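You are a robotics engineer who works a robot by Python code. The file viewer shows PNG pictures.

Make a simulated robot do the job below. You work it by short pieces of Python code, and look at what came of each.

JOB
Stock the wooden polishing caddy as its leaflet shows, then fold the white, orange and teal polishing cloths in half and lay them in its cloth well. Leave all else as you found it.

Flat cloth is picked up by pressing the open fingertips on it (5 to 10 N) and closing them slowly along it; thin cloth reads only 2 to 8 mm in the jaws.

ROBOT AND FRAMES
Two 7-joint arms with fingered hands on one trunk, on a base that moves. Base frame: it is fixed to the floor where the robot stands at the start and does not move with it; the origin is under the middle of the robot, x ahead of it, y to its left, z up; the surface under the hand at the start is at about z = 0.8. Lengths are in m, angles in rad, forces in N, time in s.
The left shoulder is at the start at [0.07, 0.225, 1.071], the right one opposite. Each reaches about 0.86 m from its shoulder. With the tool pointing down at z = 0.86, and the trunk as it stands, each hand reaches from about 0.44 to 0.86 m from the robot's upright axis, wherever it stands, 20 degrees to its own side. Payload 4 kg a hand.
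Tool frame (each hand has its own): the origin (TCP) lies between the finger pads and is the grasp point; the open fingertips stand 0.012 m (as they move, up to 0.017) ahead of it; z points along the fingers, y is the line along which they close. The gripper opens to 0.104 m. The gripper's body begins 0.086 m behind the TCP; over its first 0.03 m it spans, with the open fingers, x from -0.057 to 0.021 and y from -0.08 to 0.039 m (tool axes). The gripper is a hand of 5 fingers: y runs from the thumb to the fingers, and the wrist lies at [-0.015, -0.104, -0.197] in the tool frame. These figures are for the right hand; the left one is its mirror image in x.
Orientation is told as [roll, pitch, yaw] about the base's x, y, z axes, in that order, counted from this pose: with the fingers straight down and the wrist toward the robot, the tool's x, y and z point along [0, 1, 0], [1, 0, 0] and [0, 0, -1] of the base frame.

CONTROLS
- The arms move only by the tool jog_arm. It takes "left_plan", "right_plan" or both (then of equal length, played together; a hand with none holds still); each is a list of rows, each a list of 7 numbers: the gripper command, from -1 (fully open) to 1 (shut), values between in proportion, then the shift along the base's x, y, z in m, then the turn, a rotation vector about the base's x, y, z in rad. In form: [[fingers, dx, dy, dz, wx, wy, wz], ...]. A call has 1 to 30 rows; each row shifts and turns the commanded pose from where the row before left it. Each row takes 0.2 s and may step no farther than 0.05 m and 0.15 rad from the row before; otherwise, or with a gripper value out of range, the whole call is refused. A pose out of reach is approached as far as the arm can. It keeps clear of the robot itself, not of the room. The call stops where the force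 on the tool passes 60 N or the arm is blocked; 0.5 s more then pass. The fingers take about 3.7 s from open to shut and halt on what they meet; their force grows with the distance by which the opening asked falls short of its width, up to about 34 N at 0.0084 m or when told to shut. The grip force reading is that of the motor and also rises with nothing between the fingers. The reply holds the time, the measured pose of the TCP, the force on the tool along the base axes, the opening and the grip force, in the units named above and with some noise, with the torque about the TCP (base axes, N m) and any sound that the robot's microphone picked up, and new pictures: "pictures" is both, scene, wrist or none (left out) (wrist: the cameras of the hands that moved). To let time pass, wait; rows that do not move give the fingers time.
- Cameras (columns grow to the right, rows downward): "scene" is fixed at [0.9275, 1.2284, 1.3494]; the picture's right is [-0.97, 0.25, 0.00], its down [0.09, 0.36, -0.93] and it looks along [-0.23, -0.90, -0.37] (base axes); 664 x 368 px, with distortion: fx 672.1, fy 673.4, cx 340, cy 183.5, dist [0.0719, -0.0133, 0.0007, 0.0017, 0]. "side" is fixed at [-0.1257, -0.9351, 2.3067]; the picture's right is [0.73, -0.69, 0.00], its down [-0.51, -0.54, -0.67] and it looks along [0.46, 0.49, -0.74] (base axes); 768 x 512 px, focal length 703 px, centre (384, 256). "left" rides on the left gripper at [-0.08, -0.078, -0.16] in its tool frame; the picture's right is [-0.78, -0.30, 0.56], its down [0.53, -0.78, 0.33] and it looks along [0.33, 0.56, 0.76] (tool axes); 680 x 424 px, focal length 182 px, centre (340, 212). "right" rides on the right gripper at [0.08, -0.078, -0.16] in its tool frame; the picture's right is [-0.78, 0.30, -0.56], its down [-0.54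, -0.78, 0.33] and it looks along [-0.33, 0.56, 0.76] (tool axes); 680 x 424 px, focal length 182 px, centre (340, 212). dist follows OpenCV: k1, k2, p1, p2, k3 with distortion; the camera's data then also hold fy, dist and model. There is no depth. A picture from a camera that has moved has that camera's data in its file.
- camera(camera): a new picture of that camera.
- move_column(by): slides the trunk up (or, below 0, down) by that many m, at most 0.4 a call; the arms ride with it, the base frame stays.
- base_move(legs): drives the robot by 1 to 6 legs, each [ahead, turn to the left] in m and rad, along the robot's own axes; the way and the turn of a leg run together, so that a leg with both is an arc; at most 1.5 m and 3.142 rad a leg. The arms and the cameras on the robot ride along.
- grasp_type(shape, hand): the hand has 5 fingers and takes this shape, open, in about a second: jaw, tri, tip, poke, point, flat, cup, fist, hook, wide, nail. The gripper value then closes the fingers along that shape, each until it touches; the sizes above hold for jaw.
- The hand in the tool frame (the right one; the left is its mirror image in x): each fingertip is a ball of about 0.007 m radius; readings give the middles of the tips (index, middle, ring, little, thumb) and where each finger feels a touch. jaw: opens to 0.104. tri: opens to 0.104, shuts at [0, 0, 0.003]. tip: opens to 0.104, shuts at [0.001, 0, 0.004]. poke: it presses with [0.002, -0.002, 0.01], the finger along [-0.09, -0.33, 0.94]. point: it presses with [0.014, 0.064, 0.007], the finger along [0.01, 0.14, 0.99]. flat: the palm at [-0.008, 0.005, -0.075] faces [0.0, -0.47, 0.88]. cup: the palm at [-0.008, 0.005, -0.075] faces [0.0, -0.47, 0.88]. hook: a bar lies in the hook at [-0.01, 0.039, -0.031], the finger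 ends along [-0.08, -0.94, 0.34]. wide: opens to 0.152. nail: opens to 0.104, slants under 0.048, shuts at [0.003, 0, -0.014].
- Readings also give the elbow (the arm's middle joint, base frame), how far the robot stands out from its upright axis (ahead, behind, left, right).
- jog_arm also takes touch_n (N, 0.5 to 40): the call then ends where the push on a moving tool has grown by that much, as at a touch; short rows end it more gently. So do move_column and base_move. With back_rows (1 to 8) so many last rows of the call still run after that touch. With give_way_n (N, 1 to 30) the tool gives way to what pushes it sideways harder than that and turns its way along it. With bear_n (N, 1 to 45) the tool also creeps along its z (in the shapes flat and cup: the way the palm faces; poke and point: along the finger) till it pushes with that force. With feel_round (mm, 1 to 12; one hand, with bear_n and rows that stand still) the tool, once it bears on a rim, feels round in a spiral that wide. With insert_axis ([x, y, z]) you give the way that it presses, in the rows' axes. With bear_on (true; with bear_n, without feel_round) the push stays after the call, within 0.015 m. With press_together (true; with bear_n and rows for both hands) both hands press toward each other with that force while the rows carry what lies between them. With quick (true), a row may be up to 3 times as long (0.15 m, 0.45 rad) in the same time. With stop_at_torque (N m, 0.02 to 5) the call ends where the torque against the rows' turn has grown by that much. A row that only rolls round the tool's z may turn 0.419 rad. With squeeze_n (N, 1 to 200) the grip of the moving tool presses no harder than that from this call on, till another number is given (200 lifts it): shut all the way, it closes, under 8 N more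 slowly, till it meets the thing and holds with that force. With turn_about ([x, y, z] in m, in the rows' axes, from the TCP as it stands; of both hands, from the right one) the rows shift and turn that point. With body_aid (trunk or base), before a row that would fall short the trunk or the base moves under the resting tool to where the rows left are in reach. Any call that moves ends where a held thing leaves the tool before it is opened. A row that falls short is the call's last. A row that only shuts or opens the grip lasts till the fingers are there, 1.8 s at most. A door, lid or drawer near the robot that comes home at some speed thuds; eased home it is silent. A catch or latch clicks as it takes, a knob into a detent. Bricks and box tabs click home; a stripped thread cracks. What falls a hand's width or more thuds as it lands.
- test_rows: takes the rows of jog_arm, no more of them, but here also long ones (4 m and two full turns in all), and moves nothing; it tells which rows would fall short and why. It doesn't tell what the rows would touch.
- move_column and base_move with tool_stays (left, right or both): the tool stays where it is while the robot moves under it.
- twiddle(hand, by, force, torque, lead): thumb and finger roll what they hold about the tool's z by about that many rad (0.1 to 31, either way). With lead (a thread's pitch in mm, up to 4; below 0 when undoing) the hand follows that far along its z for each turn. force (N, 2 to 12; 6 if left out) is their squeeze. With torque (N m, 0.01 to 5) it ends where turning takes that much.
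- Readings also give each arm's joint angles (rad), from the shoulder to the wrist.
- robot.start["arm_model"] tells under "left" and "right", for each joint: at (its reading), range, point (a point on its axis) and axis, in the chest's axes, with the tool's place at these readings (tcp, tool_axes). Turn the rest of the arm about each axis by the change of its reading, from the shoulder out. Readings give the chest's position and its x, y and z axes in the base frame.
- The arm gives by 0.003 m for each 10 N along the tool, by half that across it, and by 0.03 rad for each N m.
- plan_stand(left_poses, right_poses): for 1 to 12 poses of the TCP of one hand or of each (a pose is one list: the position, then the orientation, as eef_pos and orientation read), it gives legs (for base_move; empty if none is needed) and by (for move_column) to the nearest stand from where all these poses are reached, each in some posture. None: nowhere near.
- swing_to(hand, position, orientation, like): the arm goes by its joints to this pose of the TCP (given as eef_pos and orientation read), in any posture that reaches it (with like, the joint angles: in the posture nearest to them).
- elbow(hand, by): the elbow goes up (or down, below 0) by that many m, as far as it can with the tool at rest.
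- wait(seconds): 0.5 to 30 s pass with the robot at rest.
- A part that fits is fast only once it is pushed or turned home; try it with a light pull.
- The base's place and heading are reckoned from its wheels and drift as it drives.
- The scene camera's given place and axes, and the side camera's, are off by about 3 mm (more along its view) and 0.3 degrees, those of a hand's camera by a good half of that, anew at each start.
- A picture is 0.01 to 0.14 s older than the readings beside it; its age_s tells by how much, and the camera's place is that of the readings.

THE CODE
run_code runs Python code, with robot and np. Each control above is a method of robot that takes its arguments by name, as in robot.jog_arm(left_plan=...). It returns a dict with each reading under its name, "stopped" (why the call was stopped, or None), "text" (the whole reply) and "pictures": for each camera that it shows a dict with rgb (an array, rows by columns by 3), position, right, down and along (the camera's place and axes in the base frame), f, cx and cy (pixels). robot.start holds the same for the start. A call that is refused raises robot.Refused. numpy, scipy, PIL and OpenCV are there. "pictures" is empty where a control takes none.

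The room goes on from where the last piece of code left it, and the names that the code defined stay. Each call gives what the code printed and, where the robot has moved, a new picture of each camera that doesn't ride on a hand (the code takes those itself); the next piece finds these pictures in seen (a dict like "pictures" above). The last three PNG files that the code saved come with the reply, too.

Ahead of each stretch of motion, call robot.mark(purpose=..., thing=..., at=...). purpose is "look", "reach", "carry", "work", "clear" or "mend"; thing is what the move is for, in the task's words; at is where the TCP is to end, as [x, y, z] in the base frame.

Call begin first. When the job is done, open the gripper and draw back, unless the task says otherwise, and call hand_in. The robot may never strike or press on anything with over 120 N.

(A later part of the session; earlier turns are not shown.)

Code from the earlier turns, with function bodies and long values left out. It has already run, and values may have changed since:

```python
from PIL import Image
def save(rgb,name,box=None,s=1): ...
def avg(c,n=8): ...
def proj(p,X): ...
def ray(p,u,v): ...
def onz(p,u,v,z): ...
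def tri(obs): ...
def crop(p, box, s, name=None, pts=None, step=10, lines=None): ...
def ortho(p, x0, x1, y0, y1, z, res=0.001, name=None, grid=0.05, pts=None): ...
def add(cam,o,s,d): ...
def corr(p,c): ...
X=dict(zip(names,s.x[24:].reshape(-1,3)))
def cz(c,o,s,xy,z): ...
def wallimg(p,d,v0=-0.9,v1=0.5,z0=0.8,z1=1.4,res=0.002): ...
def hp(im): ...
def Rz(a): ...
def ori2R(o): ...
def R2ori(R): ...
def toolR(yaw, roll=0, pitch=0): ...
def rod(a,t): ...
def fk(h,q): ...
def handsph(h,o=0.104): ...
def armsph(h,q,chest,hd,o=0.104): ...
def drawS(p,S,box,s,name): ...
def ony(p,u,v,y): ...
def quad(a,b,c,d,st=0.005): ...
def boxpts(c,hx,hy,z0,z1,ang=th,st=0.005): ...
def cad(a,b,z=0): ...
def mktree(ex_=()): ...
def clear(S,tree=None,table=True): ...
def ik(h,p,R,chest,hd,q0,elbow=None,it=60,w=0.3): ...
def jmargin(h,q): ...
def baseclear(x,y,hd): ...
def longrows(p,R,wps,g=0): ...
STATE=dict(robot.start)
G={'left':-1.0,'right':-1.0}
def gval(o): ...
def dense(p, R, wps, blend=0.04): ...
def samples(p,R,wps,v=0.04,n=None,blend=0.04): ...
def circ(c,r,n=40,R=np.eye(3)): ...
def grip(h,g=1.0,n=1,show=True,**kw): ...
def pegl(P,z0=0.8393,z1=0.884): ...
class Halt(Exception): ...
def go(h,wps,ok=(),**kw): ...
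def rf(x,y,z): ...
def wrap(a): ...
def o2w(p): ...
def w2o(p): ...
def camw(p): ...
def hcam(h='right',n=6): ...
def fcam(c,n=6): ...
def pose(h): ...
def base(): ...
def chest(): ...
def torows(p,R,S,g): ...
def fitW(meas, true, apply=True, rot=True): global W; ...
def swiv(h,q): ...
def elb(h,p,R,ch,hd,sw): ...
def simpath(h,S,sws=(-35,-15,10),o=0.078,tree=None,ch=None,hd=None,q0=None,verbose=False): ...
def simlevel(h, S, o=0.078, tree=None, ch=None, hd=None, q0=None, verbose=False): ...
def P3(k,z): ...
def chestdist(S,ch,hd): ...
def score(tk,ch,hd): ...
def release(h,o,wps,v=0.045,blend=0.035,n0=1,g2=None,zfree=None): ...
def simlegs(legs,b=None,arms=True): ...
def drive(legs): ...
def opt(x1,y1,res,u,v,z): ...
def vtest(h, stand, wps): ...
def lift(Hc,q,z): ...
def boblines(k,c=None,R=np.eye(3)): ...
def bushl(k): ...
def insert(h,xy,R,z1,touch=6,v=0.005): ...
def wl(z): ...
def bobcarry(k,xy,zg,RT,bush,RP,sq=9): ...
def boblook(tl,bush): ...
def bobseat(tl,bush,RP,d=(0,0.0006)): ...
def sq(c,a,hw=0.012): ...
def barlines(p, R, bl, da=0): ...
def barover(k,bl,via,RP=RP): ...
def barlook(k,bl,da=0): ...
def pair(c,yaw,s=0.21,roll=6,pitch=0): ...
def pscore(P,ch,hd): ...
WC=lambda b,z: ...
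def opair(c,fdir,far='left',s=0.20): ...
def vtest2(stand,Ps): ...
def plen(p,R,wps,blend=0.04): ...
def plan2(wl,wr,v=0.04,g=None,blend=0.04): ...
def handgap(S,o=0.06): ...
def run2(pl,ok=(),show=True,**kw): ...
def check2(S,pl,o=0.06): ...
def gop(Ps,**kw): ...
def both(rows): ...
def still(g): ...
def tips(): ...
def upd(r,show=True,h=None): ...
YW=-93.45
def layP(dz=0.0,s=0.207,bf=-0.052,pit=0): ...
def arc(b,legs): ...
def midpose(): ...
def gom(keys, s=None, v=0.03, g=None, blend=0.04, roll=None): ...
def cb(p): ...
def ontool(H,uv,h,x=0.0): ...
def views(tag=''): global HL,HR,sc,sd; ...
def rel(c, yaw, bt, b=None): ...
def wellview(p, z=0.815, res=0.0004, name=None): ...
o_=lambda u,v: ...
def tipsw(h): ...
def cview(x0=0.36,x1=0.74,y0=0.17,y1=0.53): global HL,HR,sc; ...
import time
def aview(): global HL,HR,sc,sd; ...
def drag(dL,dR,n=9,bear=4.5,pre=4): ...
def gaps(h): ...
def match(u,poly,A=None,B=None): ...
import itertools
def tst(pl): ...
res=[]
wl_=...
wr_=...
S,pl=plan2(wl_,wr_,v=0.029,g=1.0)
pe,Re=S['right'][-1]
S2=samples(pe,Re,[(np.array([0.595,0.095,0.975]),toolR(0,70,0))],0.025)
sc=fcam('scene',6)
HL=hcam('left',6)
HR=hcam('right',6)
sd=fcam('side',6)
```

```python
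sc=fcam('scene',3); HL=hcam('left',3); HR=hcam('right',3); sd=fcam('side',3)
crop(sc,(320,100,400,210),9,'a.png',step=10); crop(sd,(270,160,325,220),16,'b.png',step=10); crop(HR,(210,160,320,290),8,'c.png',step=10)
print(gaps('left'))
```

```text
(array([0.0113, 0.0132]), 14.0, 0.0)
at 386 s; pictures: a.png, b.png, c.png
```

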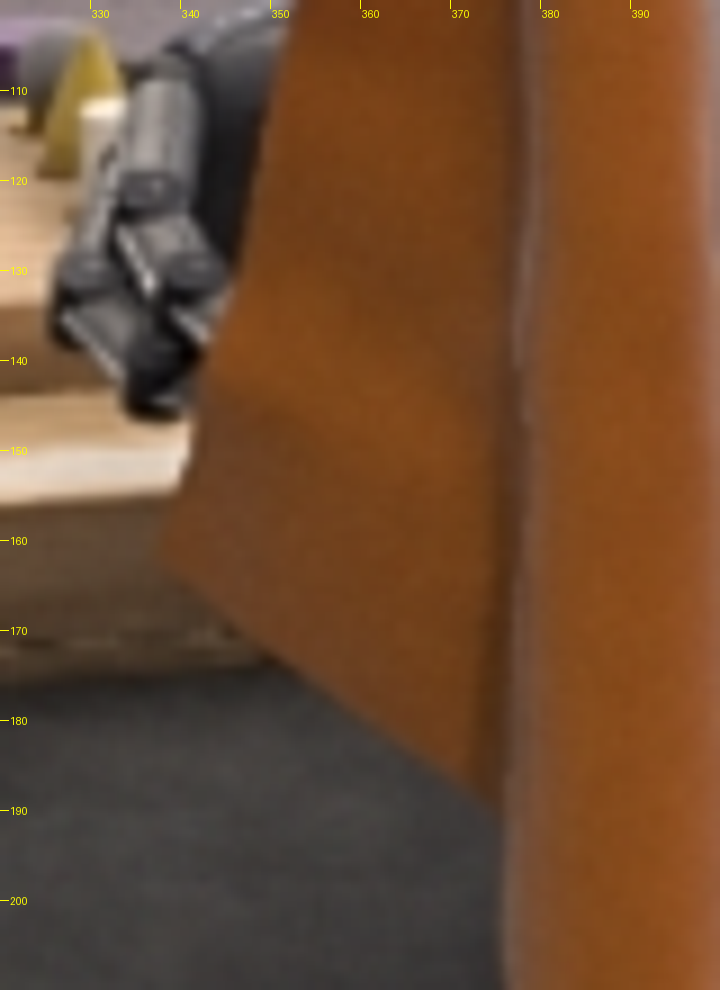

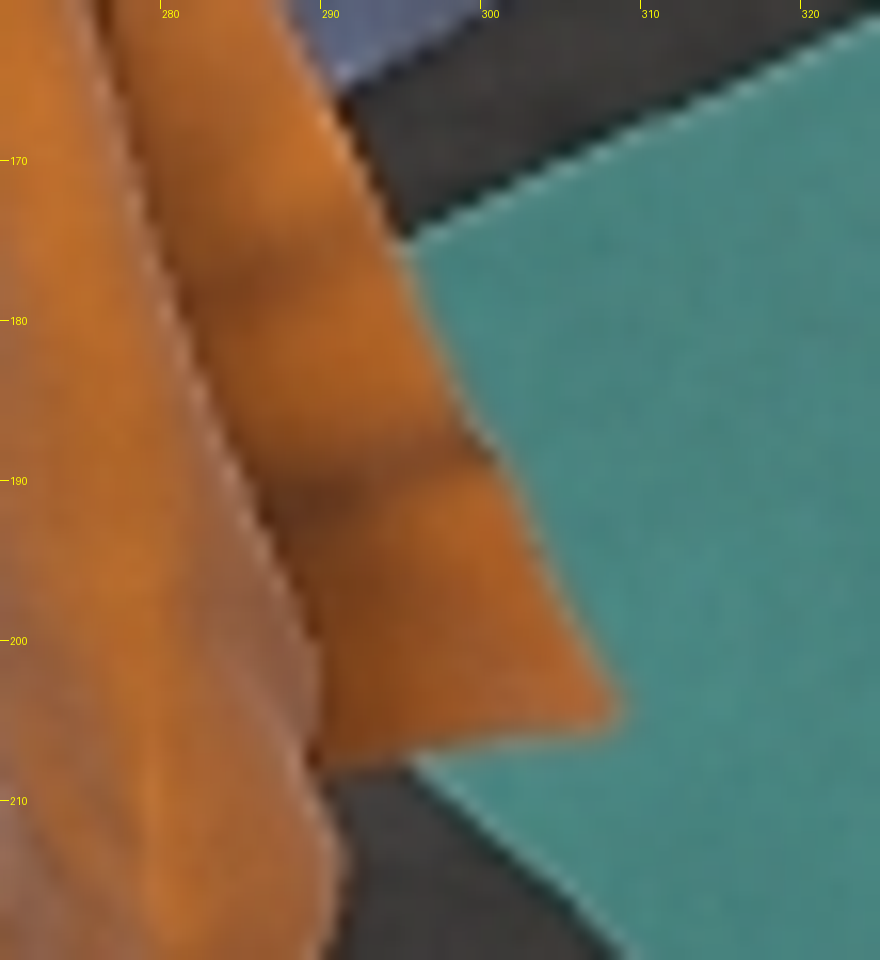

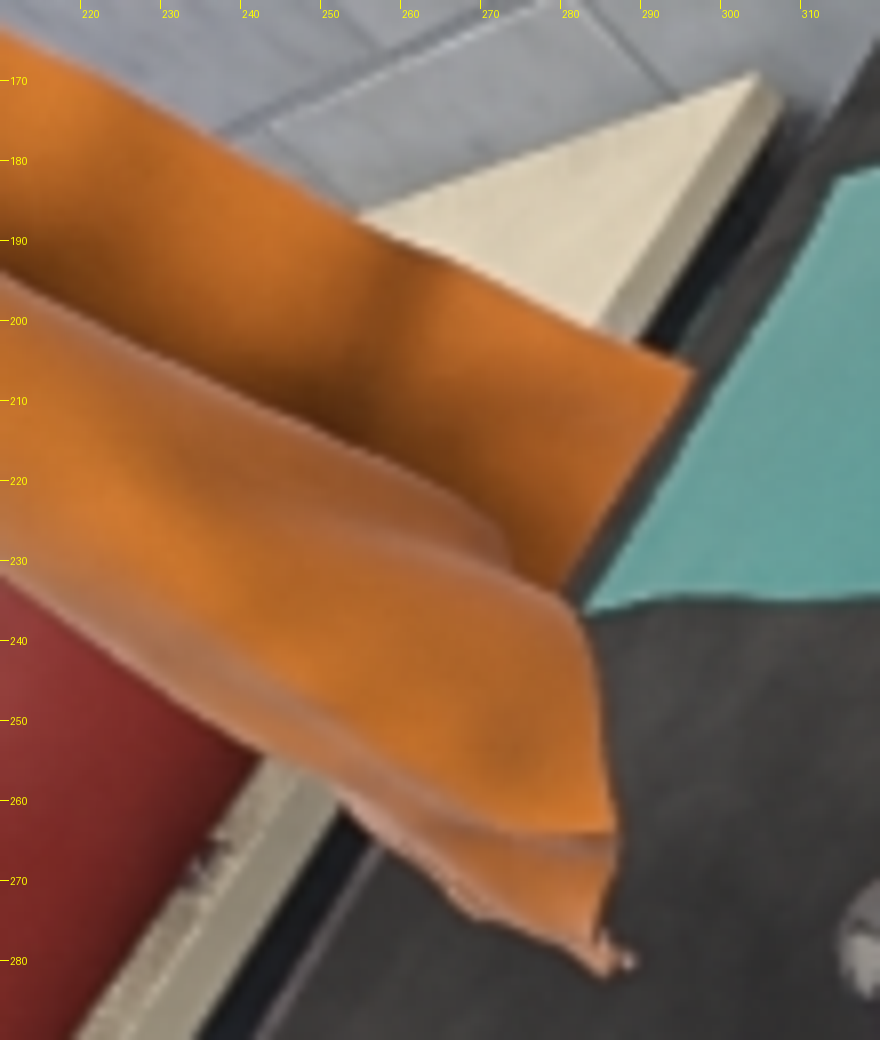

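```python
T,e=tri([(sc,(336.8,161.3)),(sd,(309.6,205.4)),(HR,(297,206.3))]); print(T,e)
eA=[(297,206.3),(283,200.8),(254,187),(236,177.5),(210,163.5)]; eB=[(297,206.3),(287.5,221.5),(279.5,234)]
for u in[(307,200),(302,190),(296,177),(290,164)]: print('top',u,match(u,eA,sd,HR),match(u,[(336.8,161.3),(341,150),(346,132),(353,100),(362,70)],sd,sc)[0])
for u in[(304,206.2),(298,207),(290,208.2)]: print('bot',u,match(u,eB,sd,HR),match(u,[(336.8,161.3),(351,173.5),(375,190)],sd,sc)[0])
print('near cone',tri([(sd,(291.5,214)),(HR,(282,237))]))
```

```text
[0.67140223 0.2061261  0.97766641] [[0.1, -0.1], [0.0, -0.4], [0.3, 0.2]]
top (307, 200) ([0.673, 0.218, 0.987], [289.3, 203.3], 0.0) [0.675, 0.221, 0.983]
top (302, 190) ([0.673, 0.236, 1.012], [271.9, 195.5], 0.0) [0.65, 0.203, 1.048]
top (296, 177) ([0.676, 0.261, 1.04], [251.1, 185.4], 0.0) [0.649, 0.221, 1.083]
top (290, 164) ([0.666, 0.267, 1.089], [218.5, 168.1], 0.0) [0.662, 0.265, 1.091]
bot (304, 206.2) ([0.66, 0.217, 0.973], [292.0, 214.3], 0.0) [0.662, 0.22, 0.97]
bot (298, 207) ([0.65, 0.232, 0.966], [286.8, 222.5], 0.0) [0.652, 0.235, 0.963]
bot (290, 208.2) ([0.637, 0.251, 0.957], [280.3, 232.7], 0.0) [0.638, 0.253, 0.954]
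near cone (array([0.62055836, 0.2226245 , 0.96592635]), [[0.0, -0.0], [-0.0, 0.0]])
at 386 s; pictures: none, as the robot has not moved
```

```python
tdir=np.array([0.03,0.66,0.75]); zdir=np.array([-0.588,0.62,-0.52])
P=T+0.021*tdir+0.018*zdir; print(P)
for yw,rl,pt in[(24,56,18),(20,58,12),(15,60,8)]:
    Rg=toolR(yw,rl,pt); print(np.round(Rg.T,2).tolist())
    p,R=pose('right'); w_=[(np.array([0.672,0.145,1.005]),Rg,0.03),(P-0.045*Rg[:,2],Rg,0.02),(P,Rg)]
    S_=samples(p,R,w_,0.026); rows=torows(p,R,S_,gval(0.038))
    fin=pair((0.61,0.24,1.13),-8,s=0.225,roll=8,pitch=-25)['right']
    S2=samples(P,Rg,[fin],0.045)
    print((yw,rl,pt),len(rows),len(S2),tst({'right_plan':rows+torows(P,Rg,S2,1.0)}),handgap({'left':[pose('left')]*len(S_),'right':S_},0.04))
    simpath('right',S_,sws=(-20,))
```

```text
[0.66144823 0.2311461  0.98405641]
[[0.01, 0.62, 0.79], [0.87, 0.39, -0.31], [-0.5, 0.69, -0.53]]
(24, 56, 18) 13 11 ['right hand would fall short: row 19 (row 19: joint 3, 7 at its end (1 is at the shoulder); short by 0.011 m and 0.07 rad; another posture of the arm reaches the last pose; with body_aid the robot looks for a place from which the rows are in reach)'] 0.11207352950583052
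sw -20 hand 0.140 (sph 8,row 0) arm 0.141 (sph 24,row 0) jm 0.43 (j2,row 12) err 0.0000 D 0.43..0.60
[[-0.02, 0.56, 0.83], [0.92, 0.33, -0.21], [-0.39, 0.76, -0.52]]
(20, 58, 12) 11 11 ['every row is in reach'] 0.12303895512194299
sw -20 hand 0.141 (sph 8,row 0) arm 0.142 (sph 24,row 0) jm 0.52 (j2,row 10) err 0.0000 D 0.43..0.57
[[-0.01, 0.51, 0.86], [0.96, 0.26, -0.14], [-0.29, 0.82, -0.5]]
(15, 60, 8) 10 11 ['every row is in reach'] 0.1324061941612061
sw -20 hand 0.141 (sph 8,row 0) arm 0.142 (sph 24,row 0) jm 0.58 (j2,row 9) err 0.0000 D 0.43..0.55
at 386 s; pictures: scene, side
```

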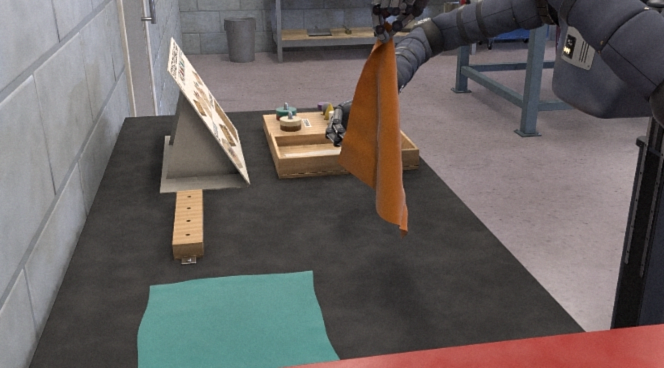

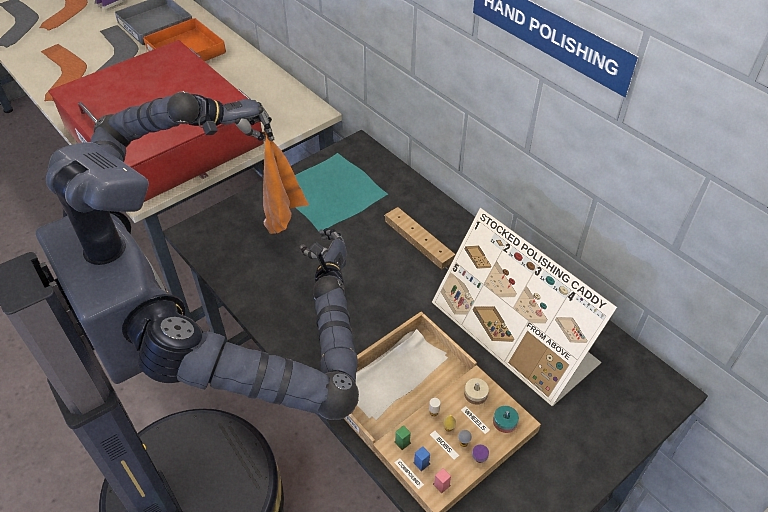

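```python
import inspect
print(pose('left'), pose('right'), base(), chest())
print(gaps('left'))
```

```text
(array([0.61998675, 0.28003292, 1.1952    ]), array([[ 0.2445946 ,  0.89065993,  0.38327322],
       [ 0.95732435, -0.15906116, -0.24130818],
       [-0.15395964,  0.42593947, -0.89155594]])) (array([0.59449037, 0.09409039, 0.976     ]), array([[ 0.00198882,  0.99998361,  0.00536831],
       [ 0.34739369, -0.00572487,  0.9377019 ],
       [ 0.93771726, -0.        , -0.34739938]])) [ 0.06365199  0.12965298 -0.1417249 ] [0.06369163 0.12925495 1.1942    ]
(array([0.0113, 0.0132]), 14.0, 0.0)
at 386 s; pictures: none, as the robot has not moved
```

```python
from PIL import Image
pr=hcam('right'); pl_=hcam('left'); ps=fcam('scene'); pd=fcam('side')
T=np.array([0.6714,0.206,0.9777]); P=np.array([0.6614,0.2311,0.984])
for n,p in(('r',pr),('l',pl_),('sc',ps),('sd',pd)):
    print(n,proj(p,T),proj(p,P))
Image.fromarray(pr['rgb'].astype(np.uint8)).resize((1360,848),Image.LANCZOS).save('a.png')
Image.fromarray(ps['rgb'].astype(np.uint8)).resize((1328,736),Image.LANCZOS).save('b.png')
Image.fromarray(pd['rgb'].astype(np.uint8)).resize((1536,1024),Image.LANCZOS).save('c.png')
```

```text
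r [[297.28593274 206.46915546]] [[282.5547779  210.84661517]]
l [[426.95060845 279.5962652 ]] [[417.80324082 289.35828764]]
sc [[336.8788813  161.17554129]] [[346.63925062 161.96837191]]
sd [[309.65994794 204.97028424]] [[300.76967813 200.38546425]]
at 386 s; pictures: a.png, b.png, c.png
```

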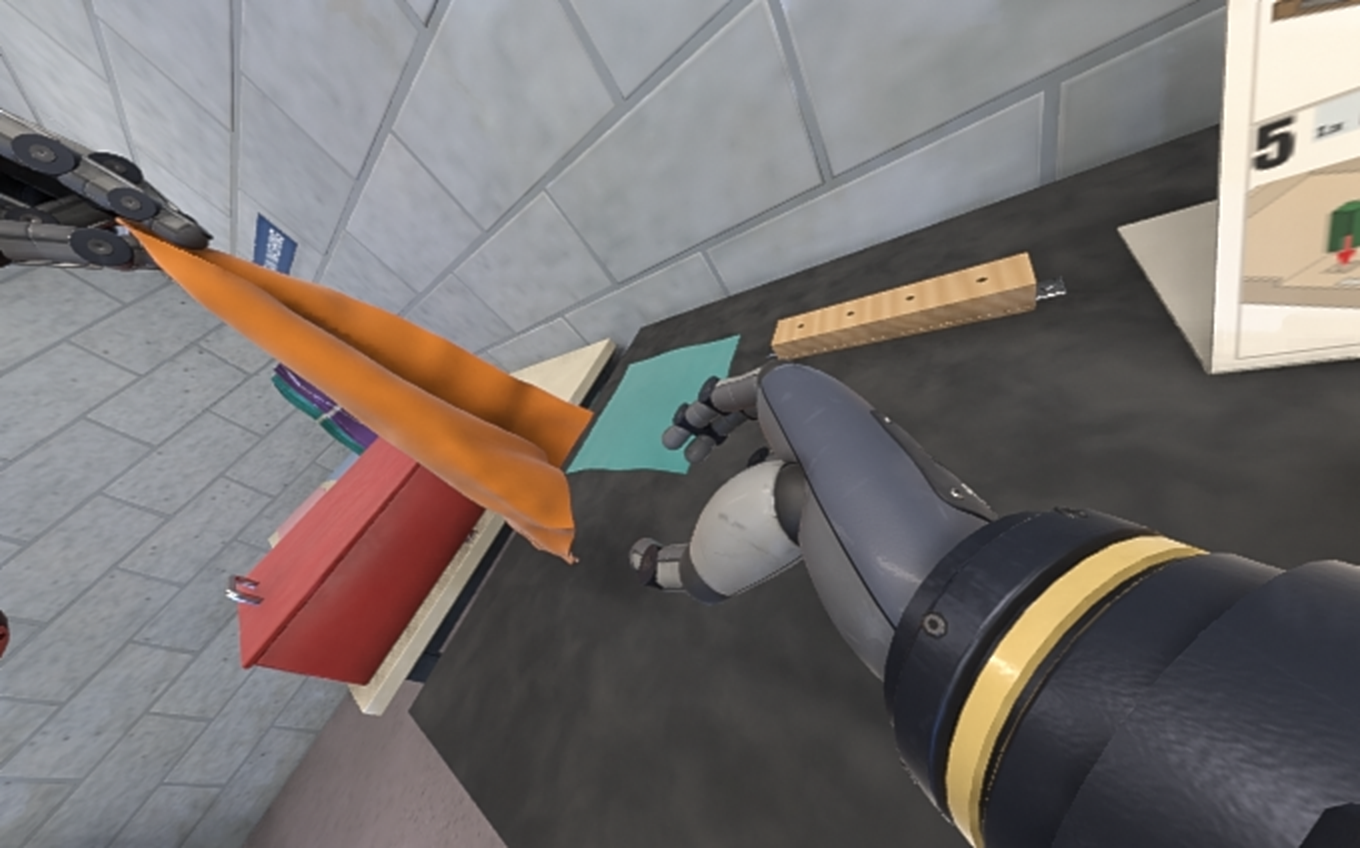

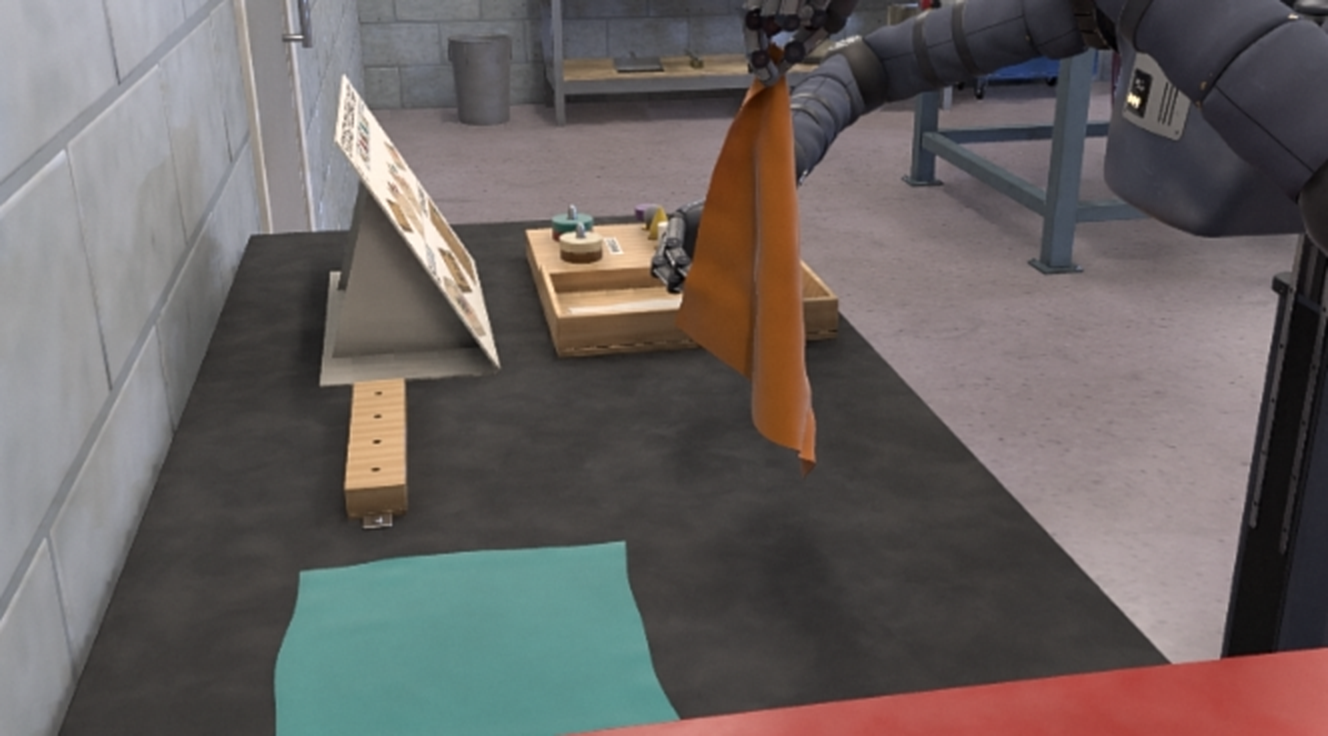

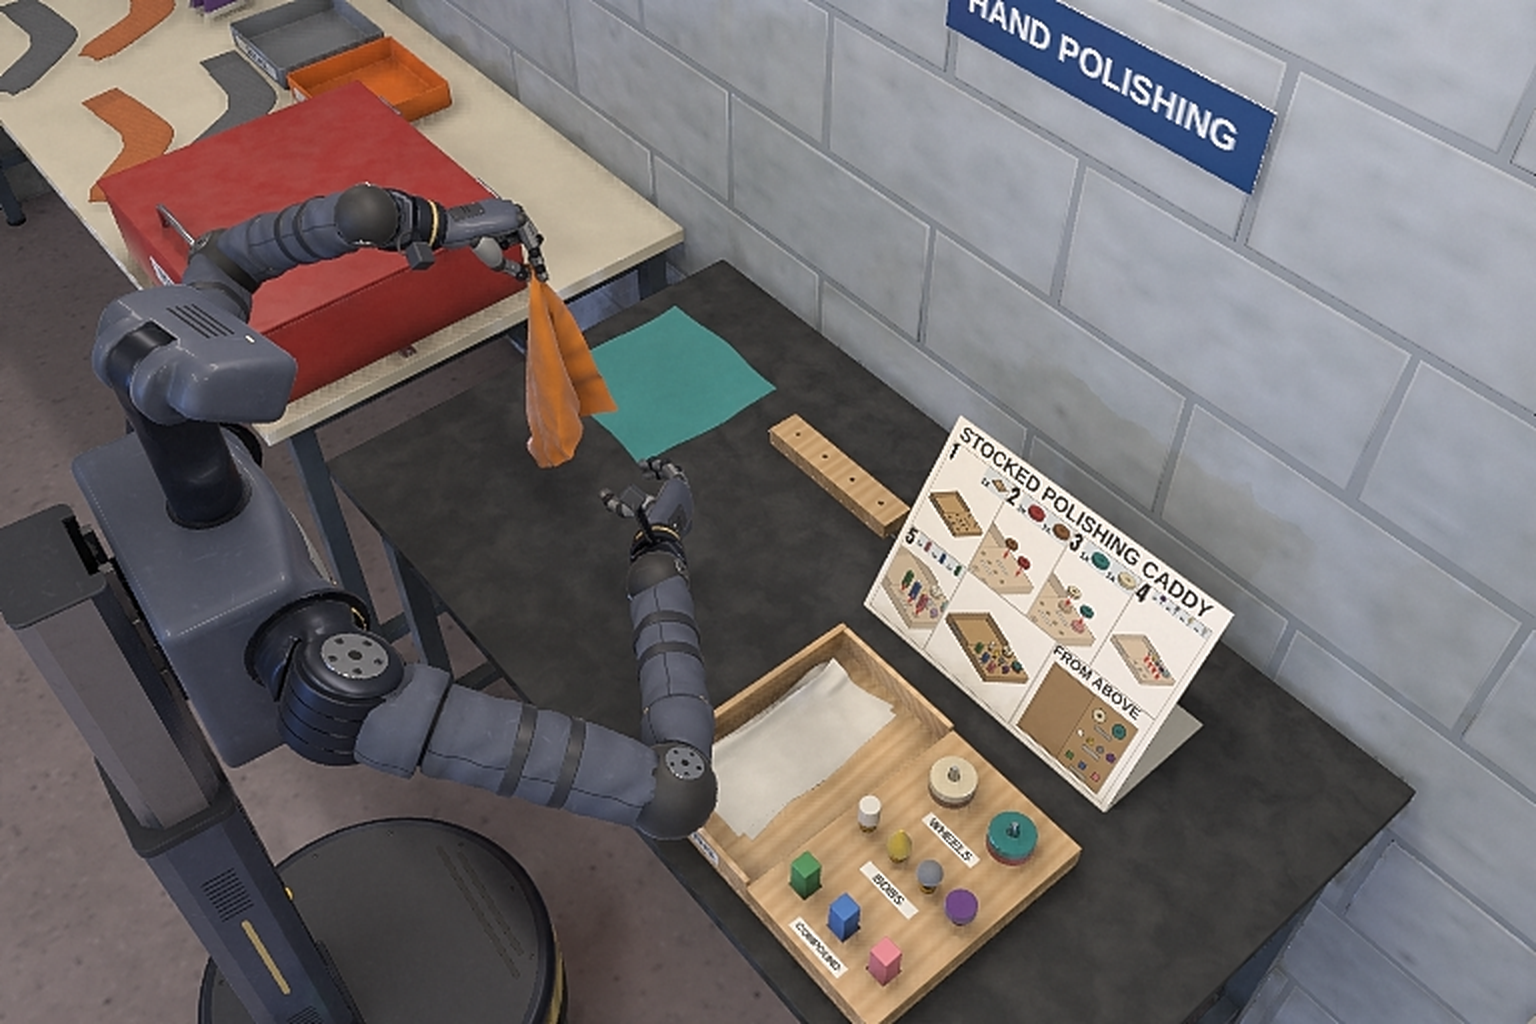

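```python
Rg=toolR(15,60,8)
p,R=pose('right')
S=samples(p,R,[((0.672,0.145,1.005),Rg,0.03),(P-0.045*Rg[:,2],Rg,0.02),(P,Rg)],0.018)
G['right']=gval(0.038)
pl={'right_plan':torows(p,R,S,G['right'])}
print(len(S),tst(pl))
robot.mark(purpose='reach',thing='orange cloth (second corner)',at=[float(a) for a in w2o(P)])
r=upd(robot.jog_arm(**pl),True,'right')
pr=hcam('right'); pl_=hcam('left'); ps=fcam('scene'); pd=fcam('side')
tp=tipsw('right'); print(np.round(tp,4))
crop(pr,(240,150,440,330),6,'a.png',pts=np.array(tp))
crop(pd,(240,120,400,280),6,'b.png',pts=np.array(tp))
crop(ps,(290,90,430,250),6,'c.png',pts=np.array(tp))
```

```text
13 ['every row is in reach']
right pos [0.6613 0.2311 0.9838] ori [60.6  8.2 15.1] F [1.0, 2.5, 0.3] open 0.0374 grip 0.0
t 389.2 stopped: None []
[[0.6849 0.245  0.9855]
 [0.6845 0.2372 0.9717]
 [0.635  0.2263 0.9867]]
at 389 s; pictures: scene, side, a.png, b.png, c.png
```

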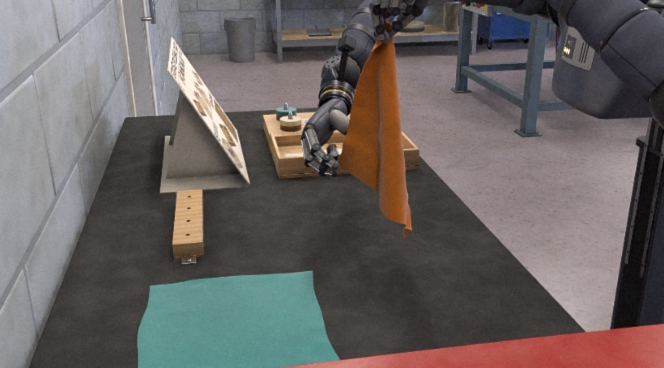

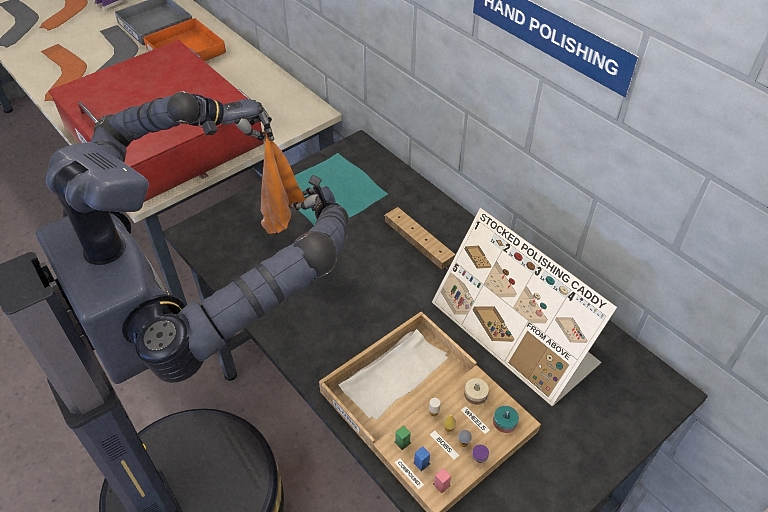

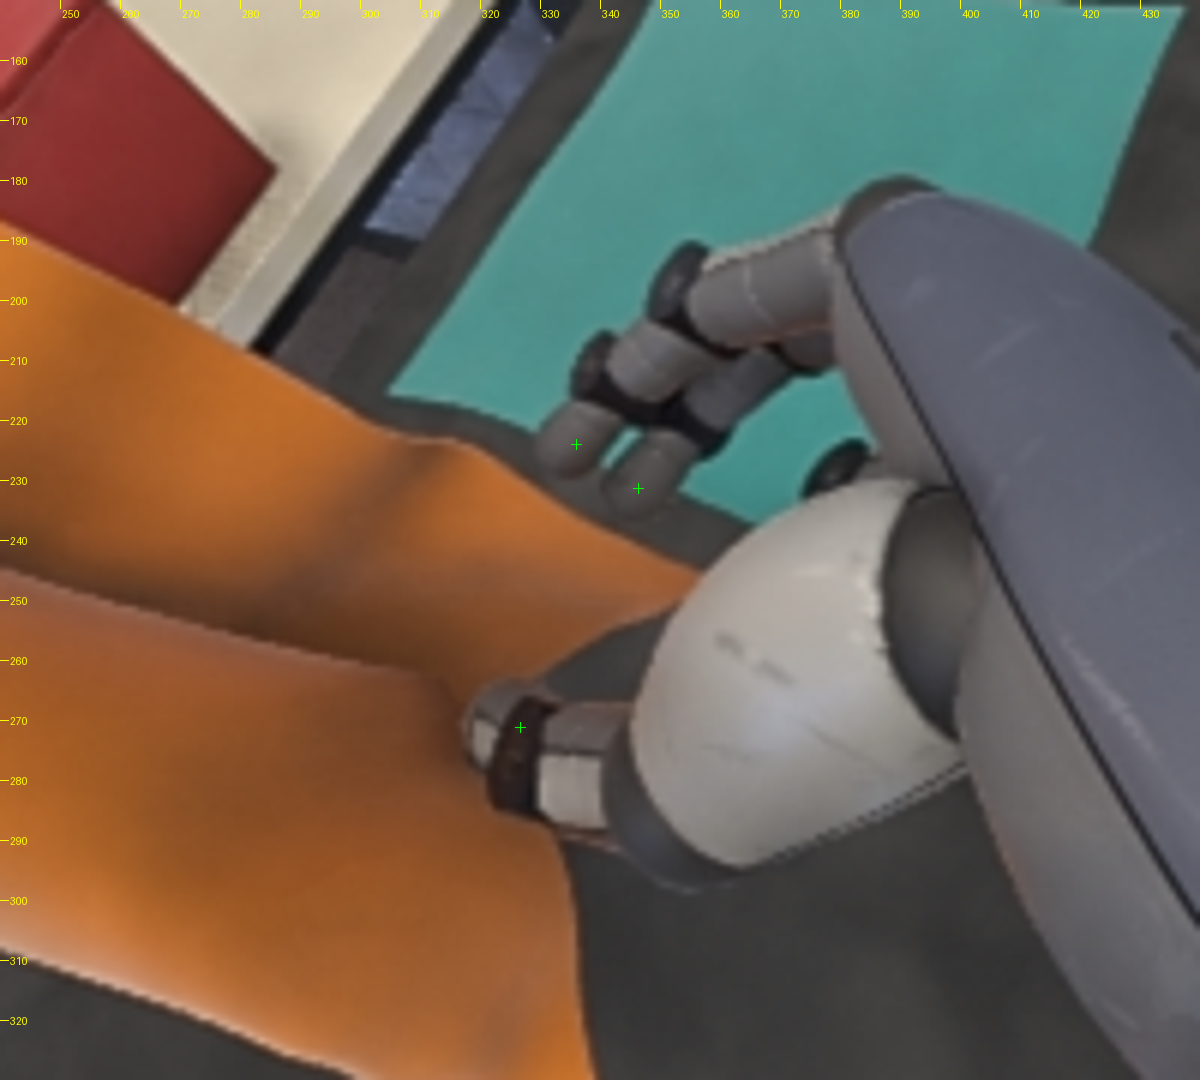

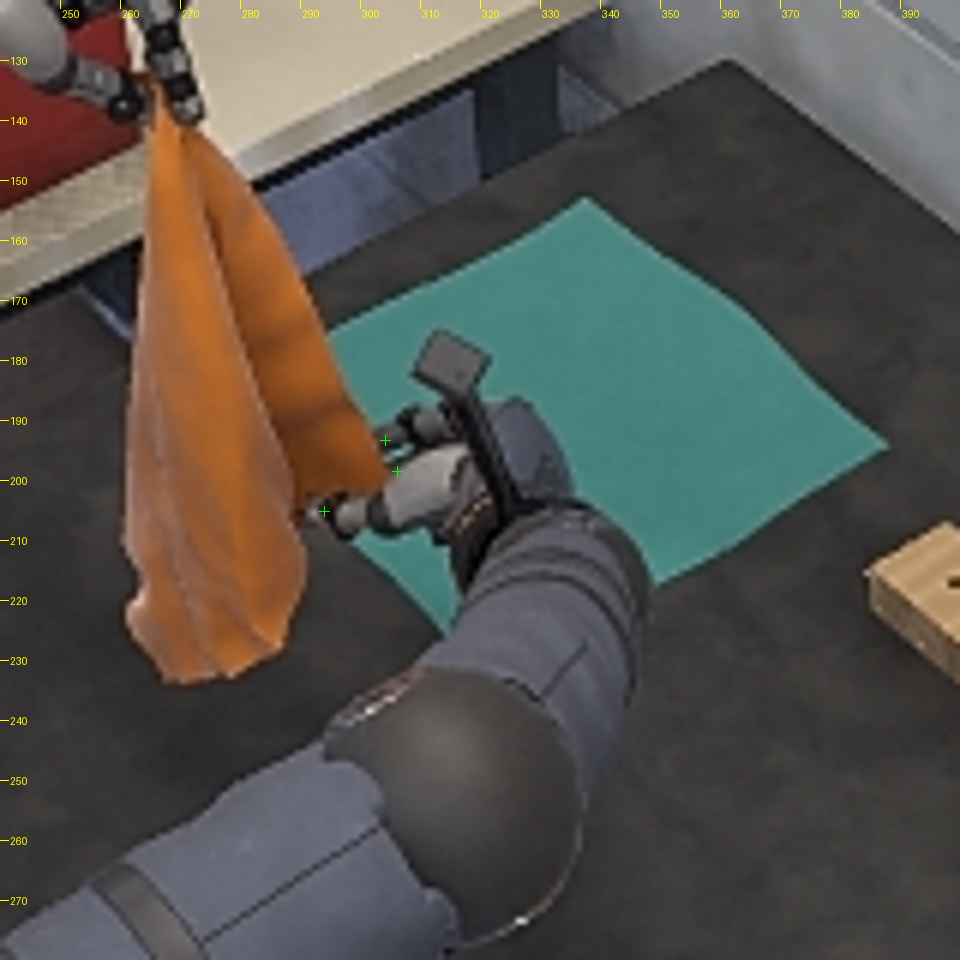

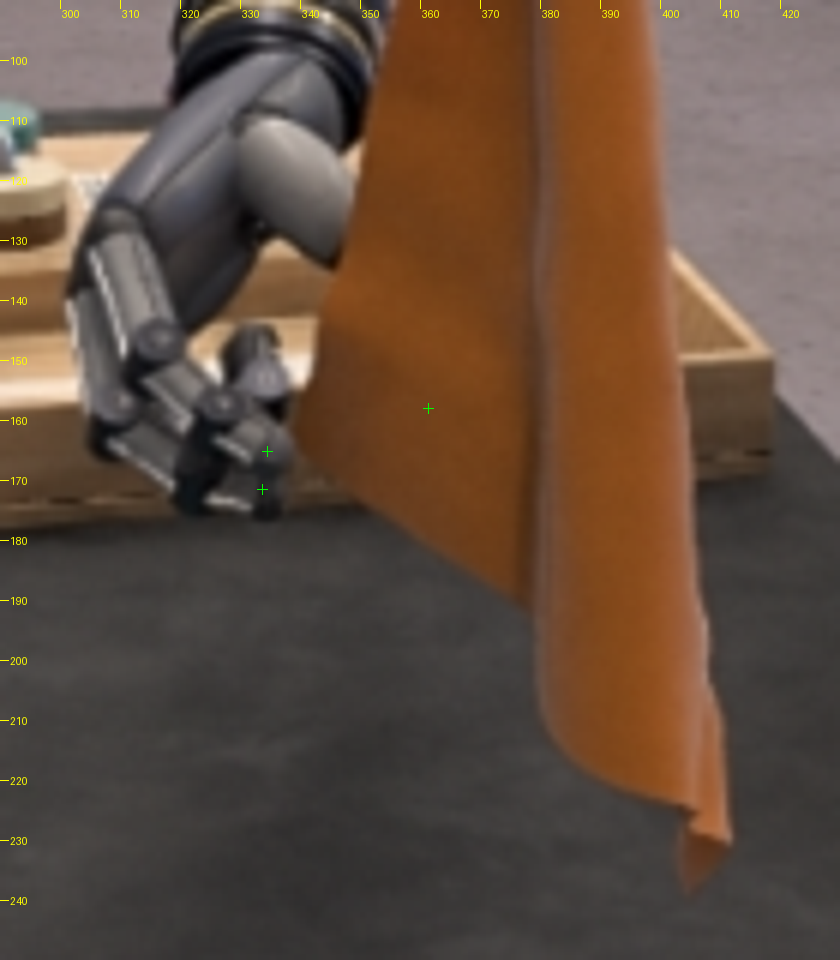

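```python
G['right']=1.0
r=upd(robot.jog_arm(right_plan=[still(1.0)]*3,squeeze_n=14),True,'right')
print(gaps('right'),gaps('left'))
pr=hcam('right'); pl_=hcam('left'); ps=fcam('scene'); pd=fcam('side')
tp=tipsw('right'); print(np.round(tp,4))
crop(pr,(240,150,440,330),6,'a.png',pts=np.array(tp))
crop(pl_,(330,190,500,350),6,'b.png',pts=np.array(tp))
crop(ps,(290,90,430,250),6,'c.png',pts=np.array(tp))
print(STATE.get('right_joints'),[k for k in STATE])
```

```text
right pos [0.6615 0.2314 0.9835] ori [60.6  8.2 15.1] F [0.8, 2.6, 0.3] open 0.0 grip 14.2
t 392.3 stopped: None []
(array([0.0129, 0.0127]), 14.2, 0.0) (array([0.0113, 0.0132]), 14.4, 0.0)
[[0.663  0.2401 0.9885]
 [0.6621 0.2333 0.9754]
 [0.6529 0.2335 0.9842]]
None ['stopped', 'text', 'clock', 'left_eef_pos', 'left_orientation', 'left_wrist_force', 'left_moment', 'left_opening', 'left_finger_force', 'left_shape', 'left_fingertips', 'left_joint angles', 'left_elbow', 'right_eef_pos', 'right_orientation', 'right_wrist_force', 'right_moment', 'right_opening', 'right_finger_force', 'right_shape', 'right_fingertips', 'right_joint angles', 'right_elbow', 'trunk travel left (down, up)', 'robot x, y, heading', 'stands out', 'chest position', 'chest axes', 'pictures', 'arm_model', "right joints allow a turn about the tool's z of", 'stopped in row 2 (right hand)', 'cut short', 'stopped in row 11 (right hand)', 'stopped in row 10 (right hand)', "left joints allow a turn about the tool's z of", 'stopped in row 8 (left hand)', 'stopped in row 4 (left hand)', 'stopped in row 5 (right hand)', 'stopped in row 4 (right hand)', 'left_mean force', 'right_mean force']
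at 392 s; pictures: scene, side, a.png, b.png, c.png
```

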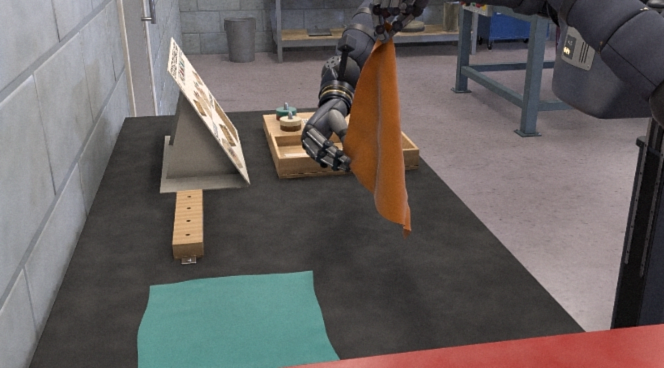

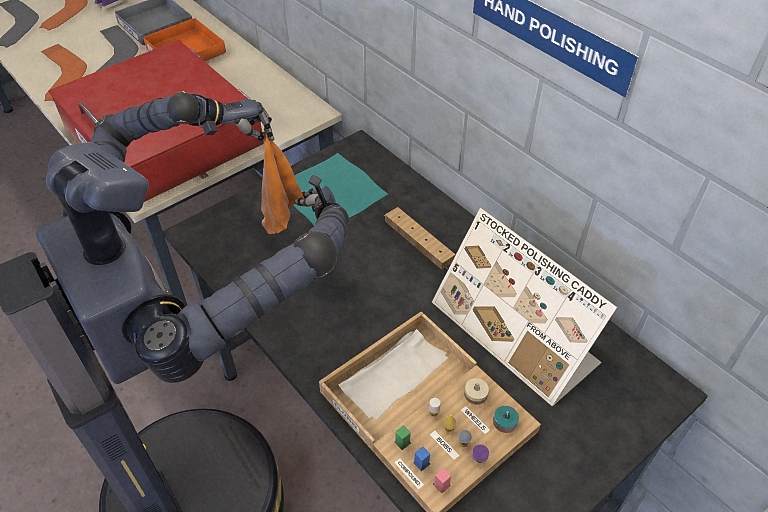

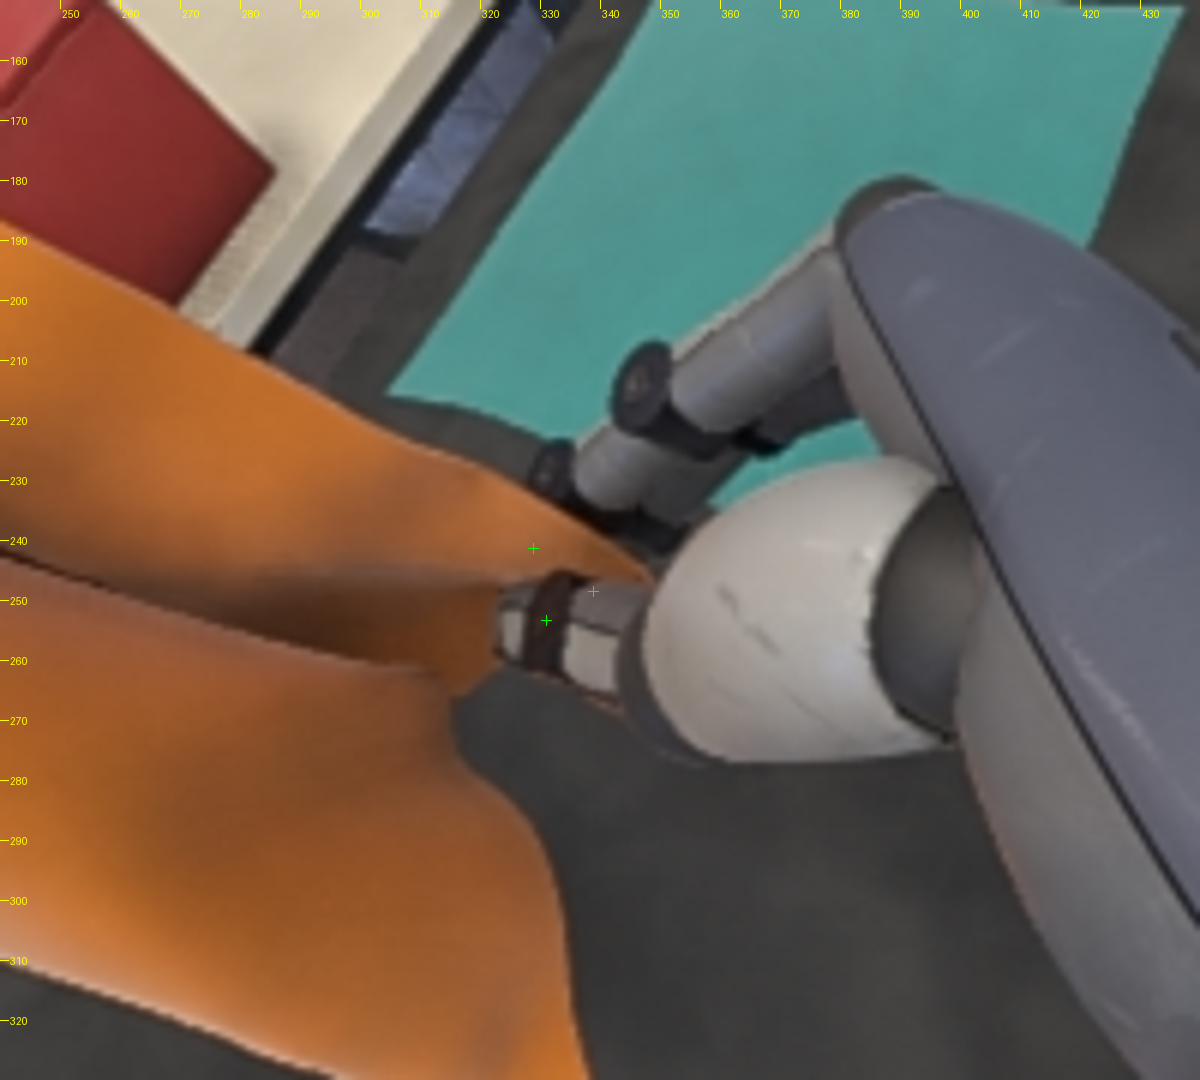

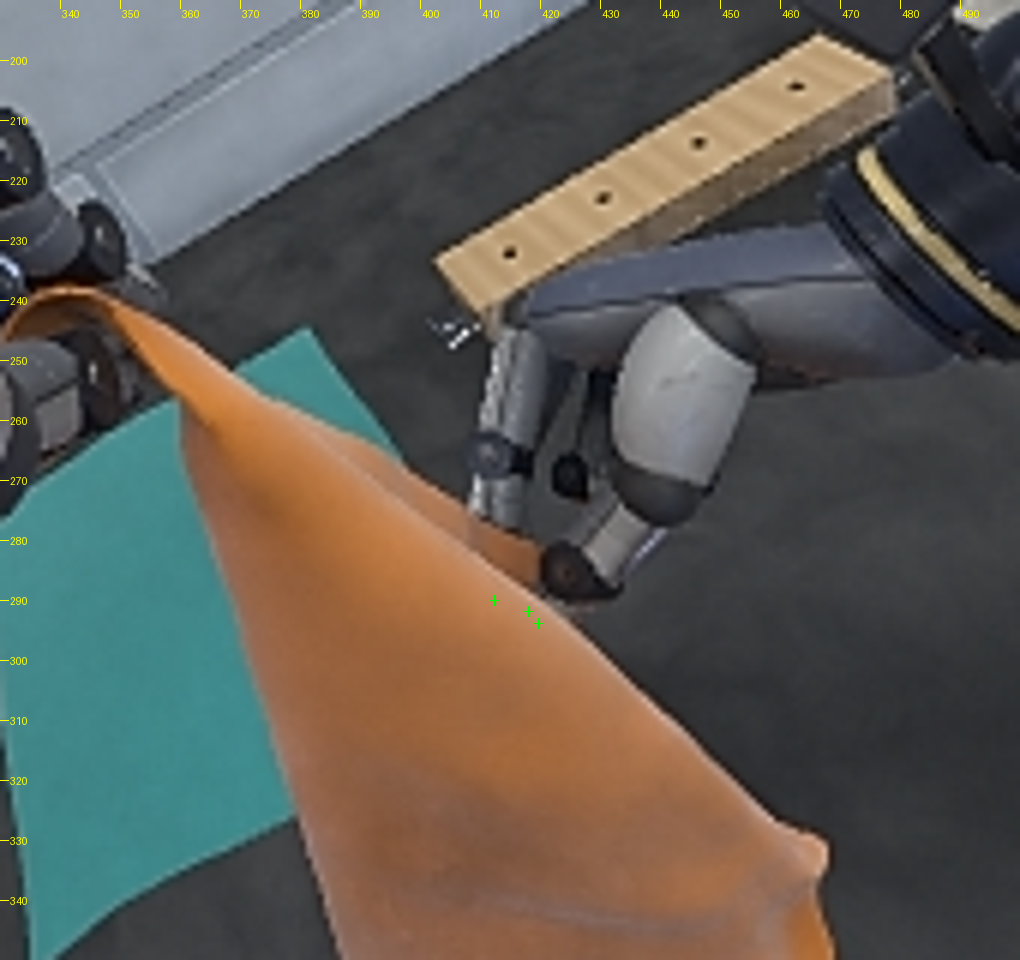

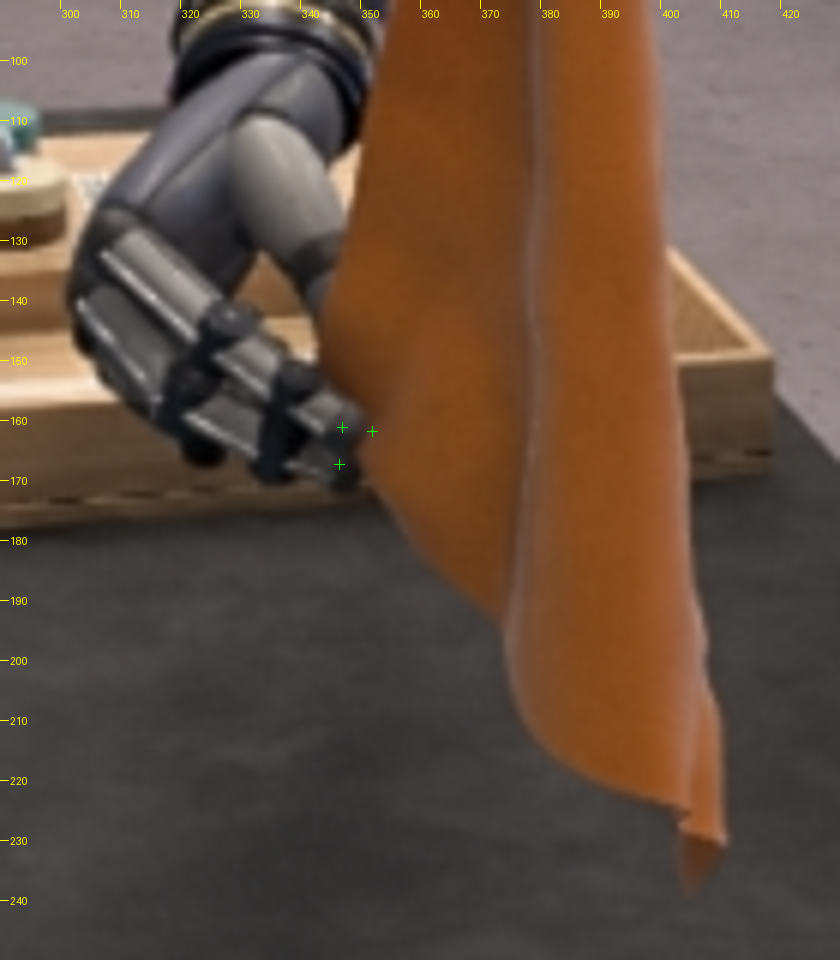

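```python
print(WC(-0.04,1.1),WC(-0.18,1.0),YW, STATE['trunk travel left (down, up)'])
print({k:np.round(v,3) for k,v in X.items()})
print(STATE['left_joint angles'],STATE['right_joint angles'])
```

```text
[ 0.53986757 -0.22243683  1.1       ] [ 0.53144272 -0.36218311  1.        ] -93.45 [-0.689, 0.251]
{'LTL': array([ 0.928, -0.173,  1.065]), 'LTR': array([ 0.909, -0.594,  1.065]), 'b1': array([ 0.523, -0.416,  0.841]), 'b2': array([ 0.52 , -0.466,  0.841]), 'b3': array([ 0.517, -0.516,  0.841]), 'b4': array([ 0.514, -0.566,  0.841]), 'blue': array([0.511, 0.174, 0.874]), 'cFL': array([ 0.706, -0.192,  0.851]), 'cFR': array([ 0.681, -0.606,  0.839]), 'cNL': array([ 0.378, -0.173,  0.851]), 'cream': array([0.716, 0.128, 0.814]), 'green': array([ 0.988, -0.018,  0.874]), 'grey': array([ 0.91 , -0.069,  0.867]), 'lB': array([ 0.481, -0.489,  0.839]), 'lC': array([ 0.375, -0.482,  0.839]), 'lW': array([ 0.579, -0.495,  0.839]), 'oFL': array([0.689, 0.456, 0.802]), 'oFR': array([0.655, 0.197, 0.802]), 'oNL': array([0.427, 0.493, 0.802]), 'oNR': array([0.394, 0.235, 0.802]), 'p1b': array([ 0.631, -0.45 ,  0.84 ]), 'p1t': array([ 0.63 , -0.448,  0.887]), 'p2b': array([ 0.625, -0.547,  0.839]), 'p2t': array([ 0.624, -0.545,  0.887]), 'pink': array([0.592, 0.17 , 0.874]), 'purple': array([0.916, 0.05 , 0.865]), 'red': array([0.758, 0.02 , 0.814]), 's1': array([ 0.417, -0.42 ,  0.839]), 's2': array([ 0.413, -0.485,  0.839]), 's3': array([ 0.409, -0.55 ,  0.839]), 'tFL': array([1.002, 0.486, 0.802]), 'tFR': array([0.987, 0.226, 0.802]), 'tNR': array([0.724, 0.245, 0.802]), 'teal': array([0.818, 0.187, 0.814]), 'wFL': array([0.659, 0.139, 0.802]), 'wFR': array([ 0.647, -0.122,  0.802]), 'wNL': array([0.394, 0.153, 0.802]), 'wNR': array([ 0.384, -0.108,  0.802]), 'white': array([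 0.913, -0.009,  0.881]), 'yel': array([0.921, 0.111, 0.893]), 'tNL': array([0.74 , 0.504, 0.802])}
[1.276, 1.105, -0.724, 2.229, 1.005, -1.36, 0.972] [1.77, 0.024, -2.325, 1.215, 0.724, 0.33, 2.548]
at 392 s; pictures: none, as the robot has not moved
```

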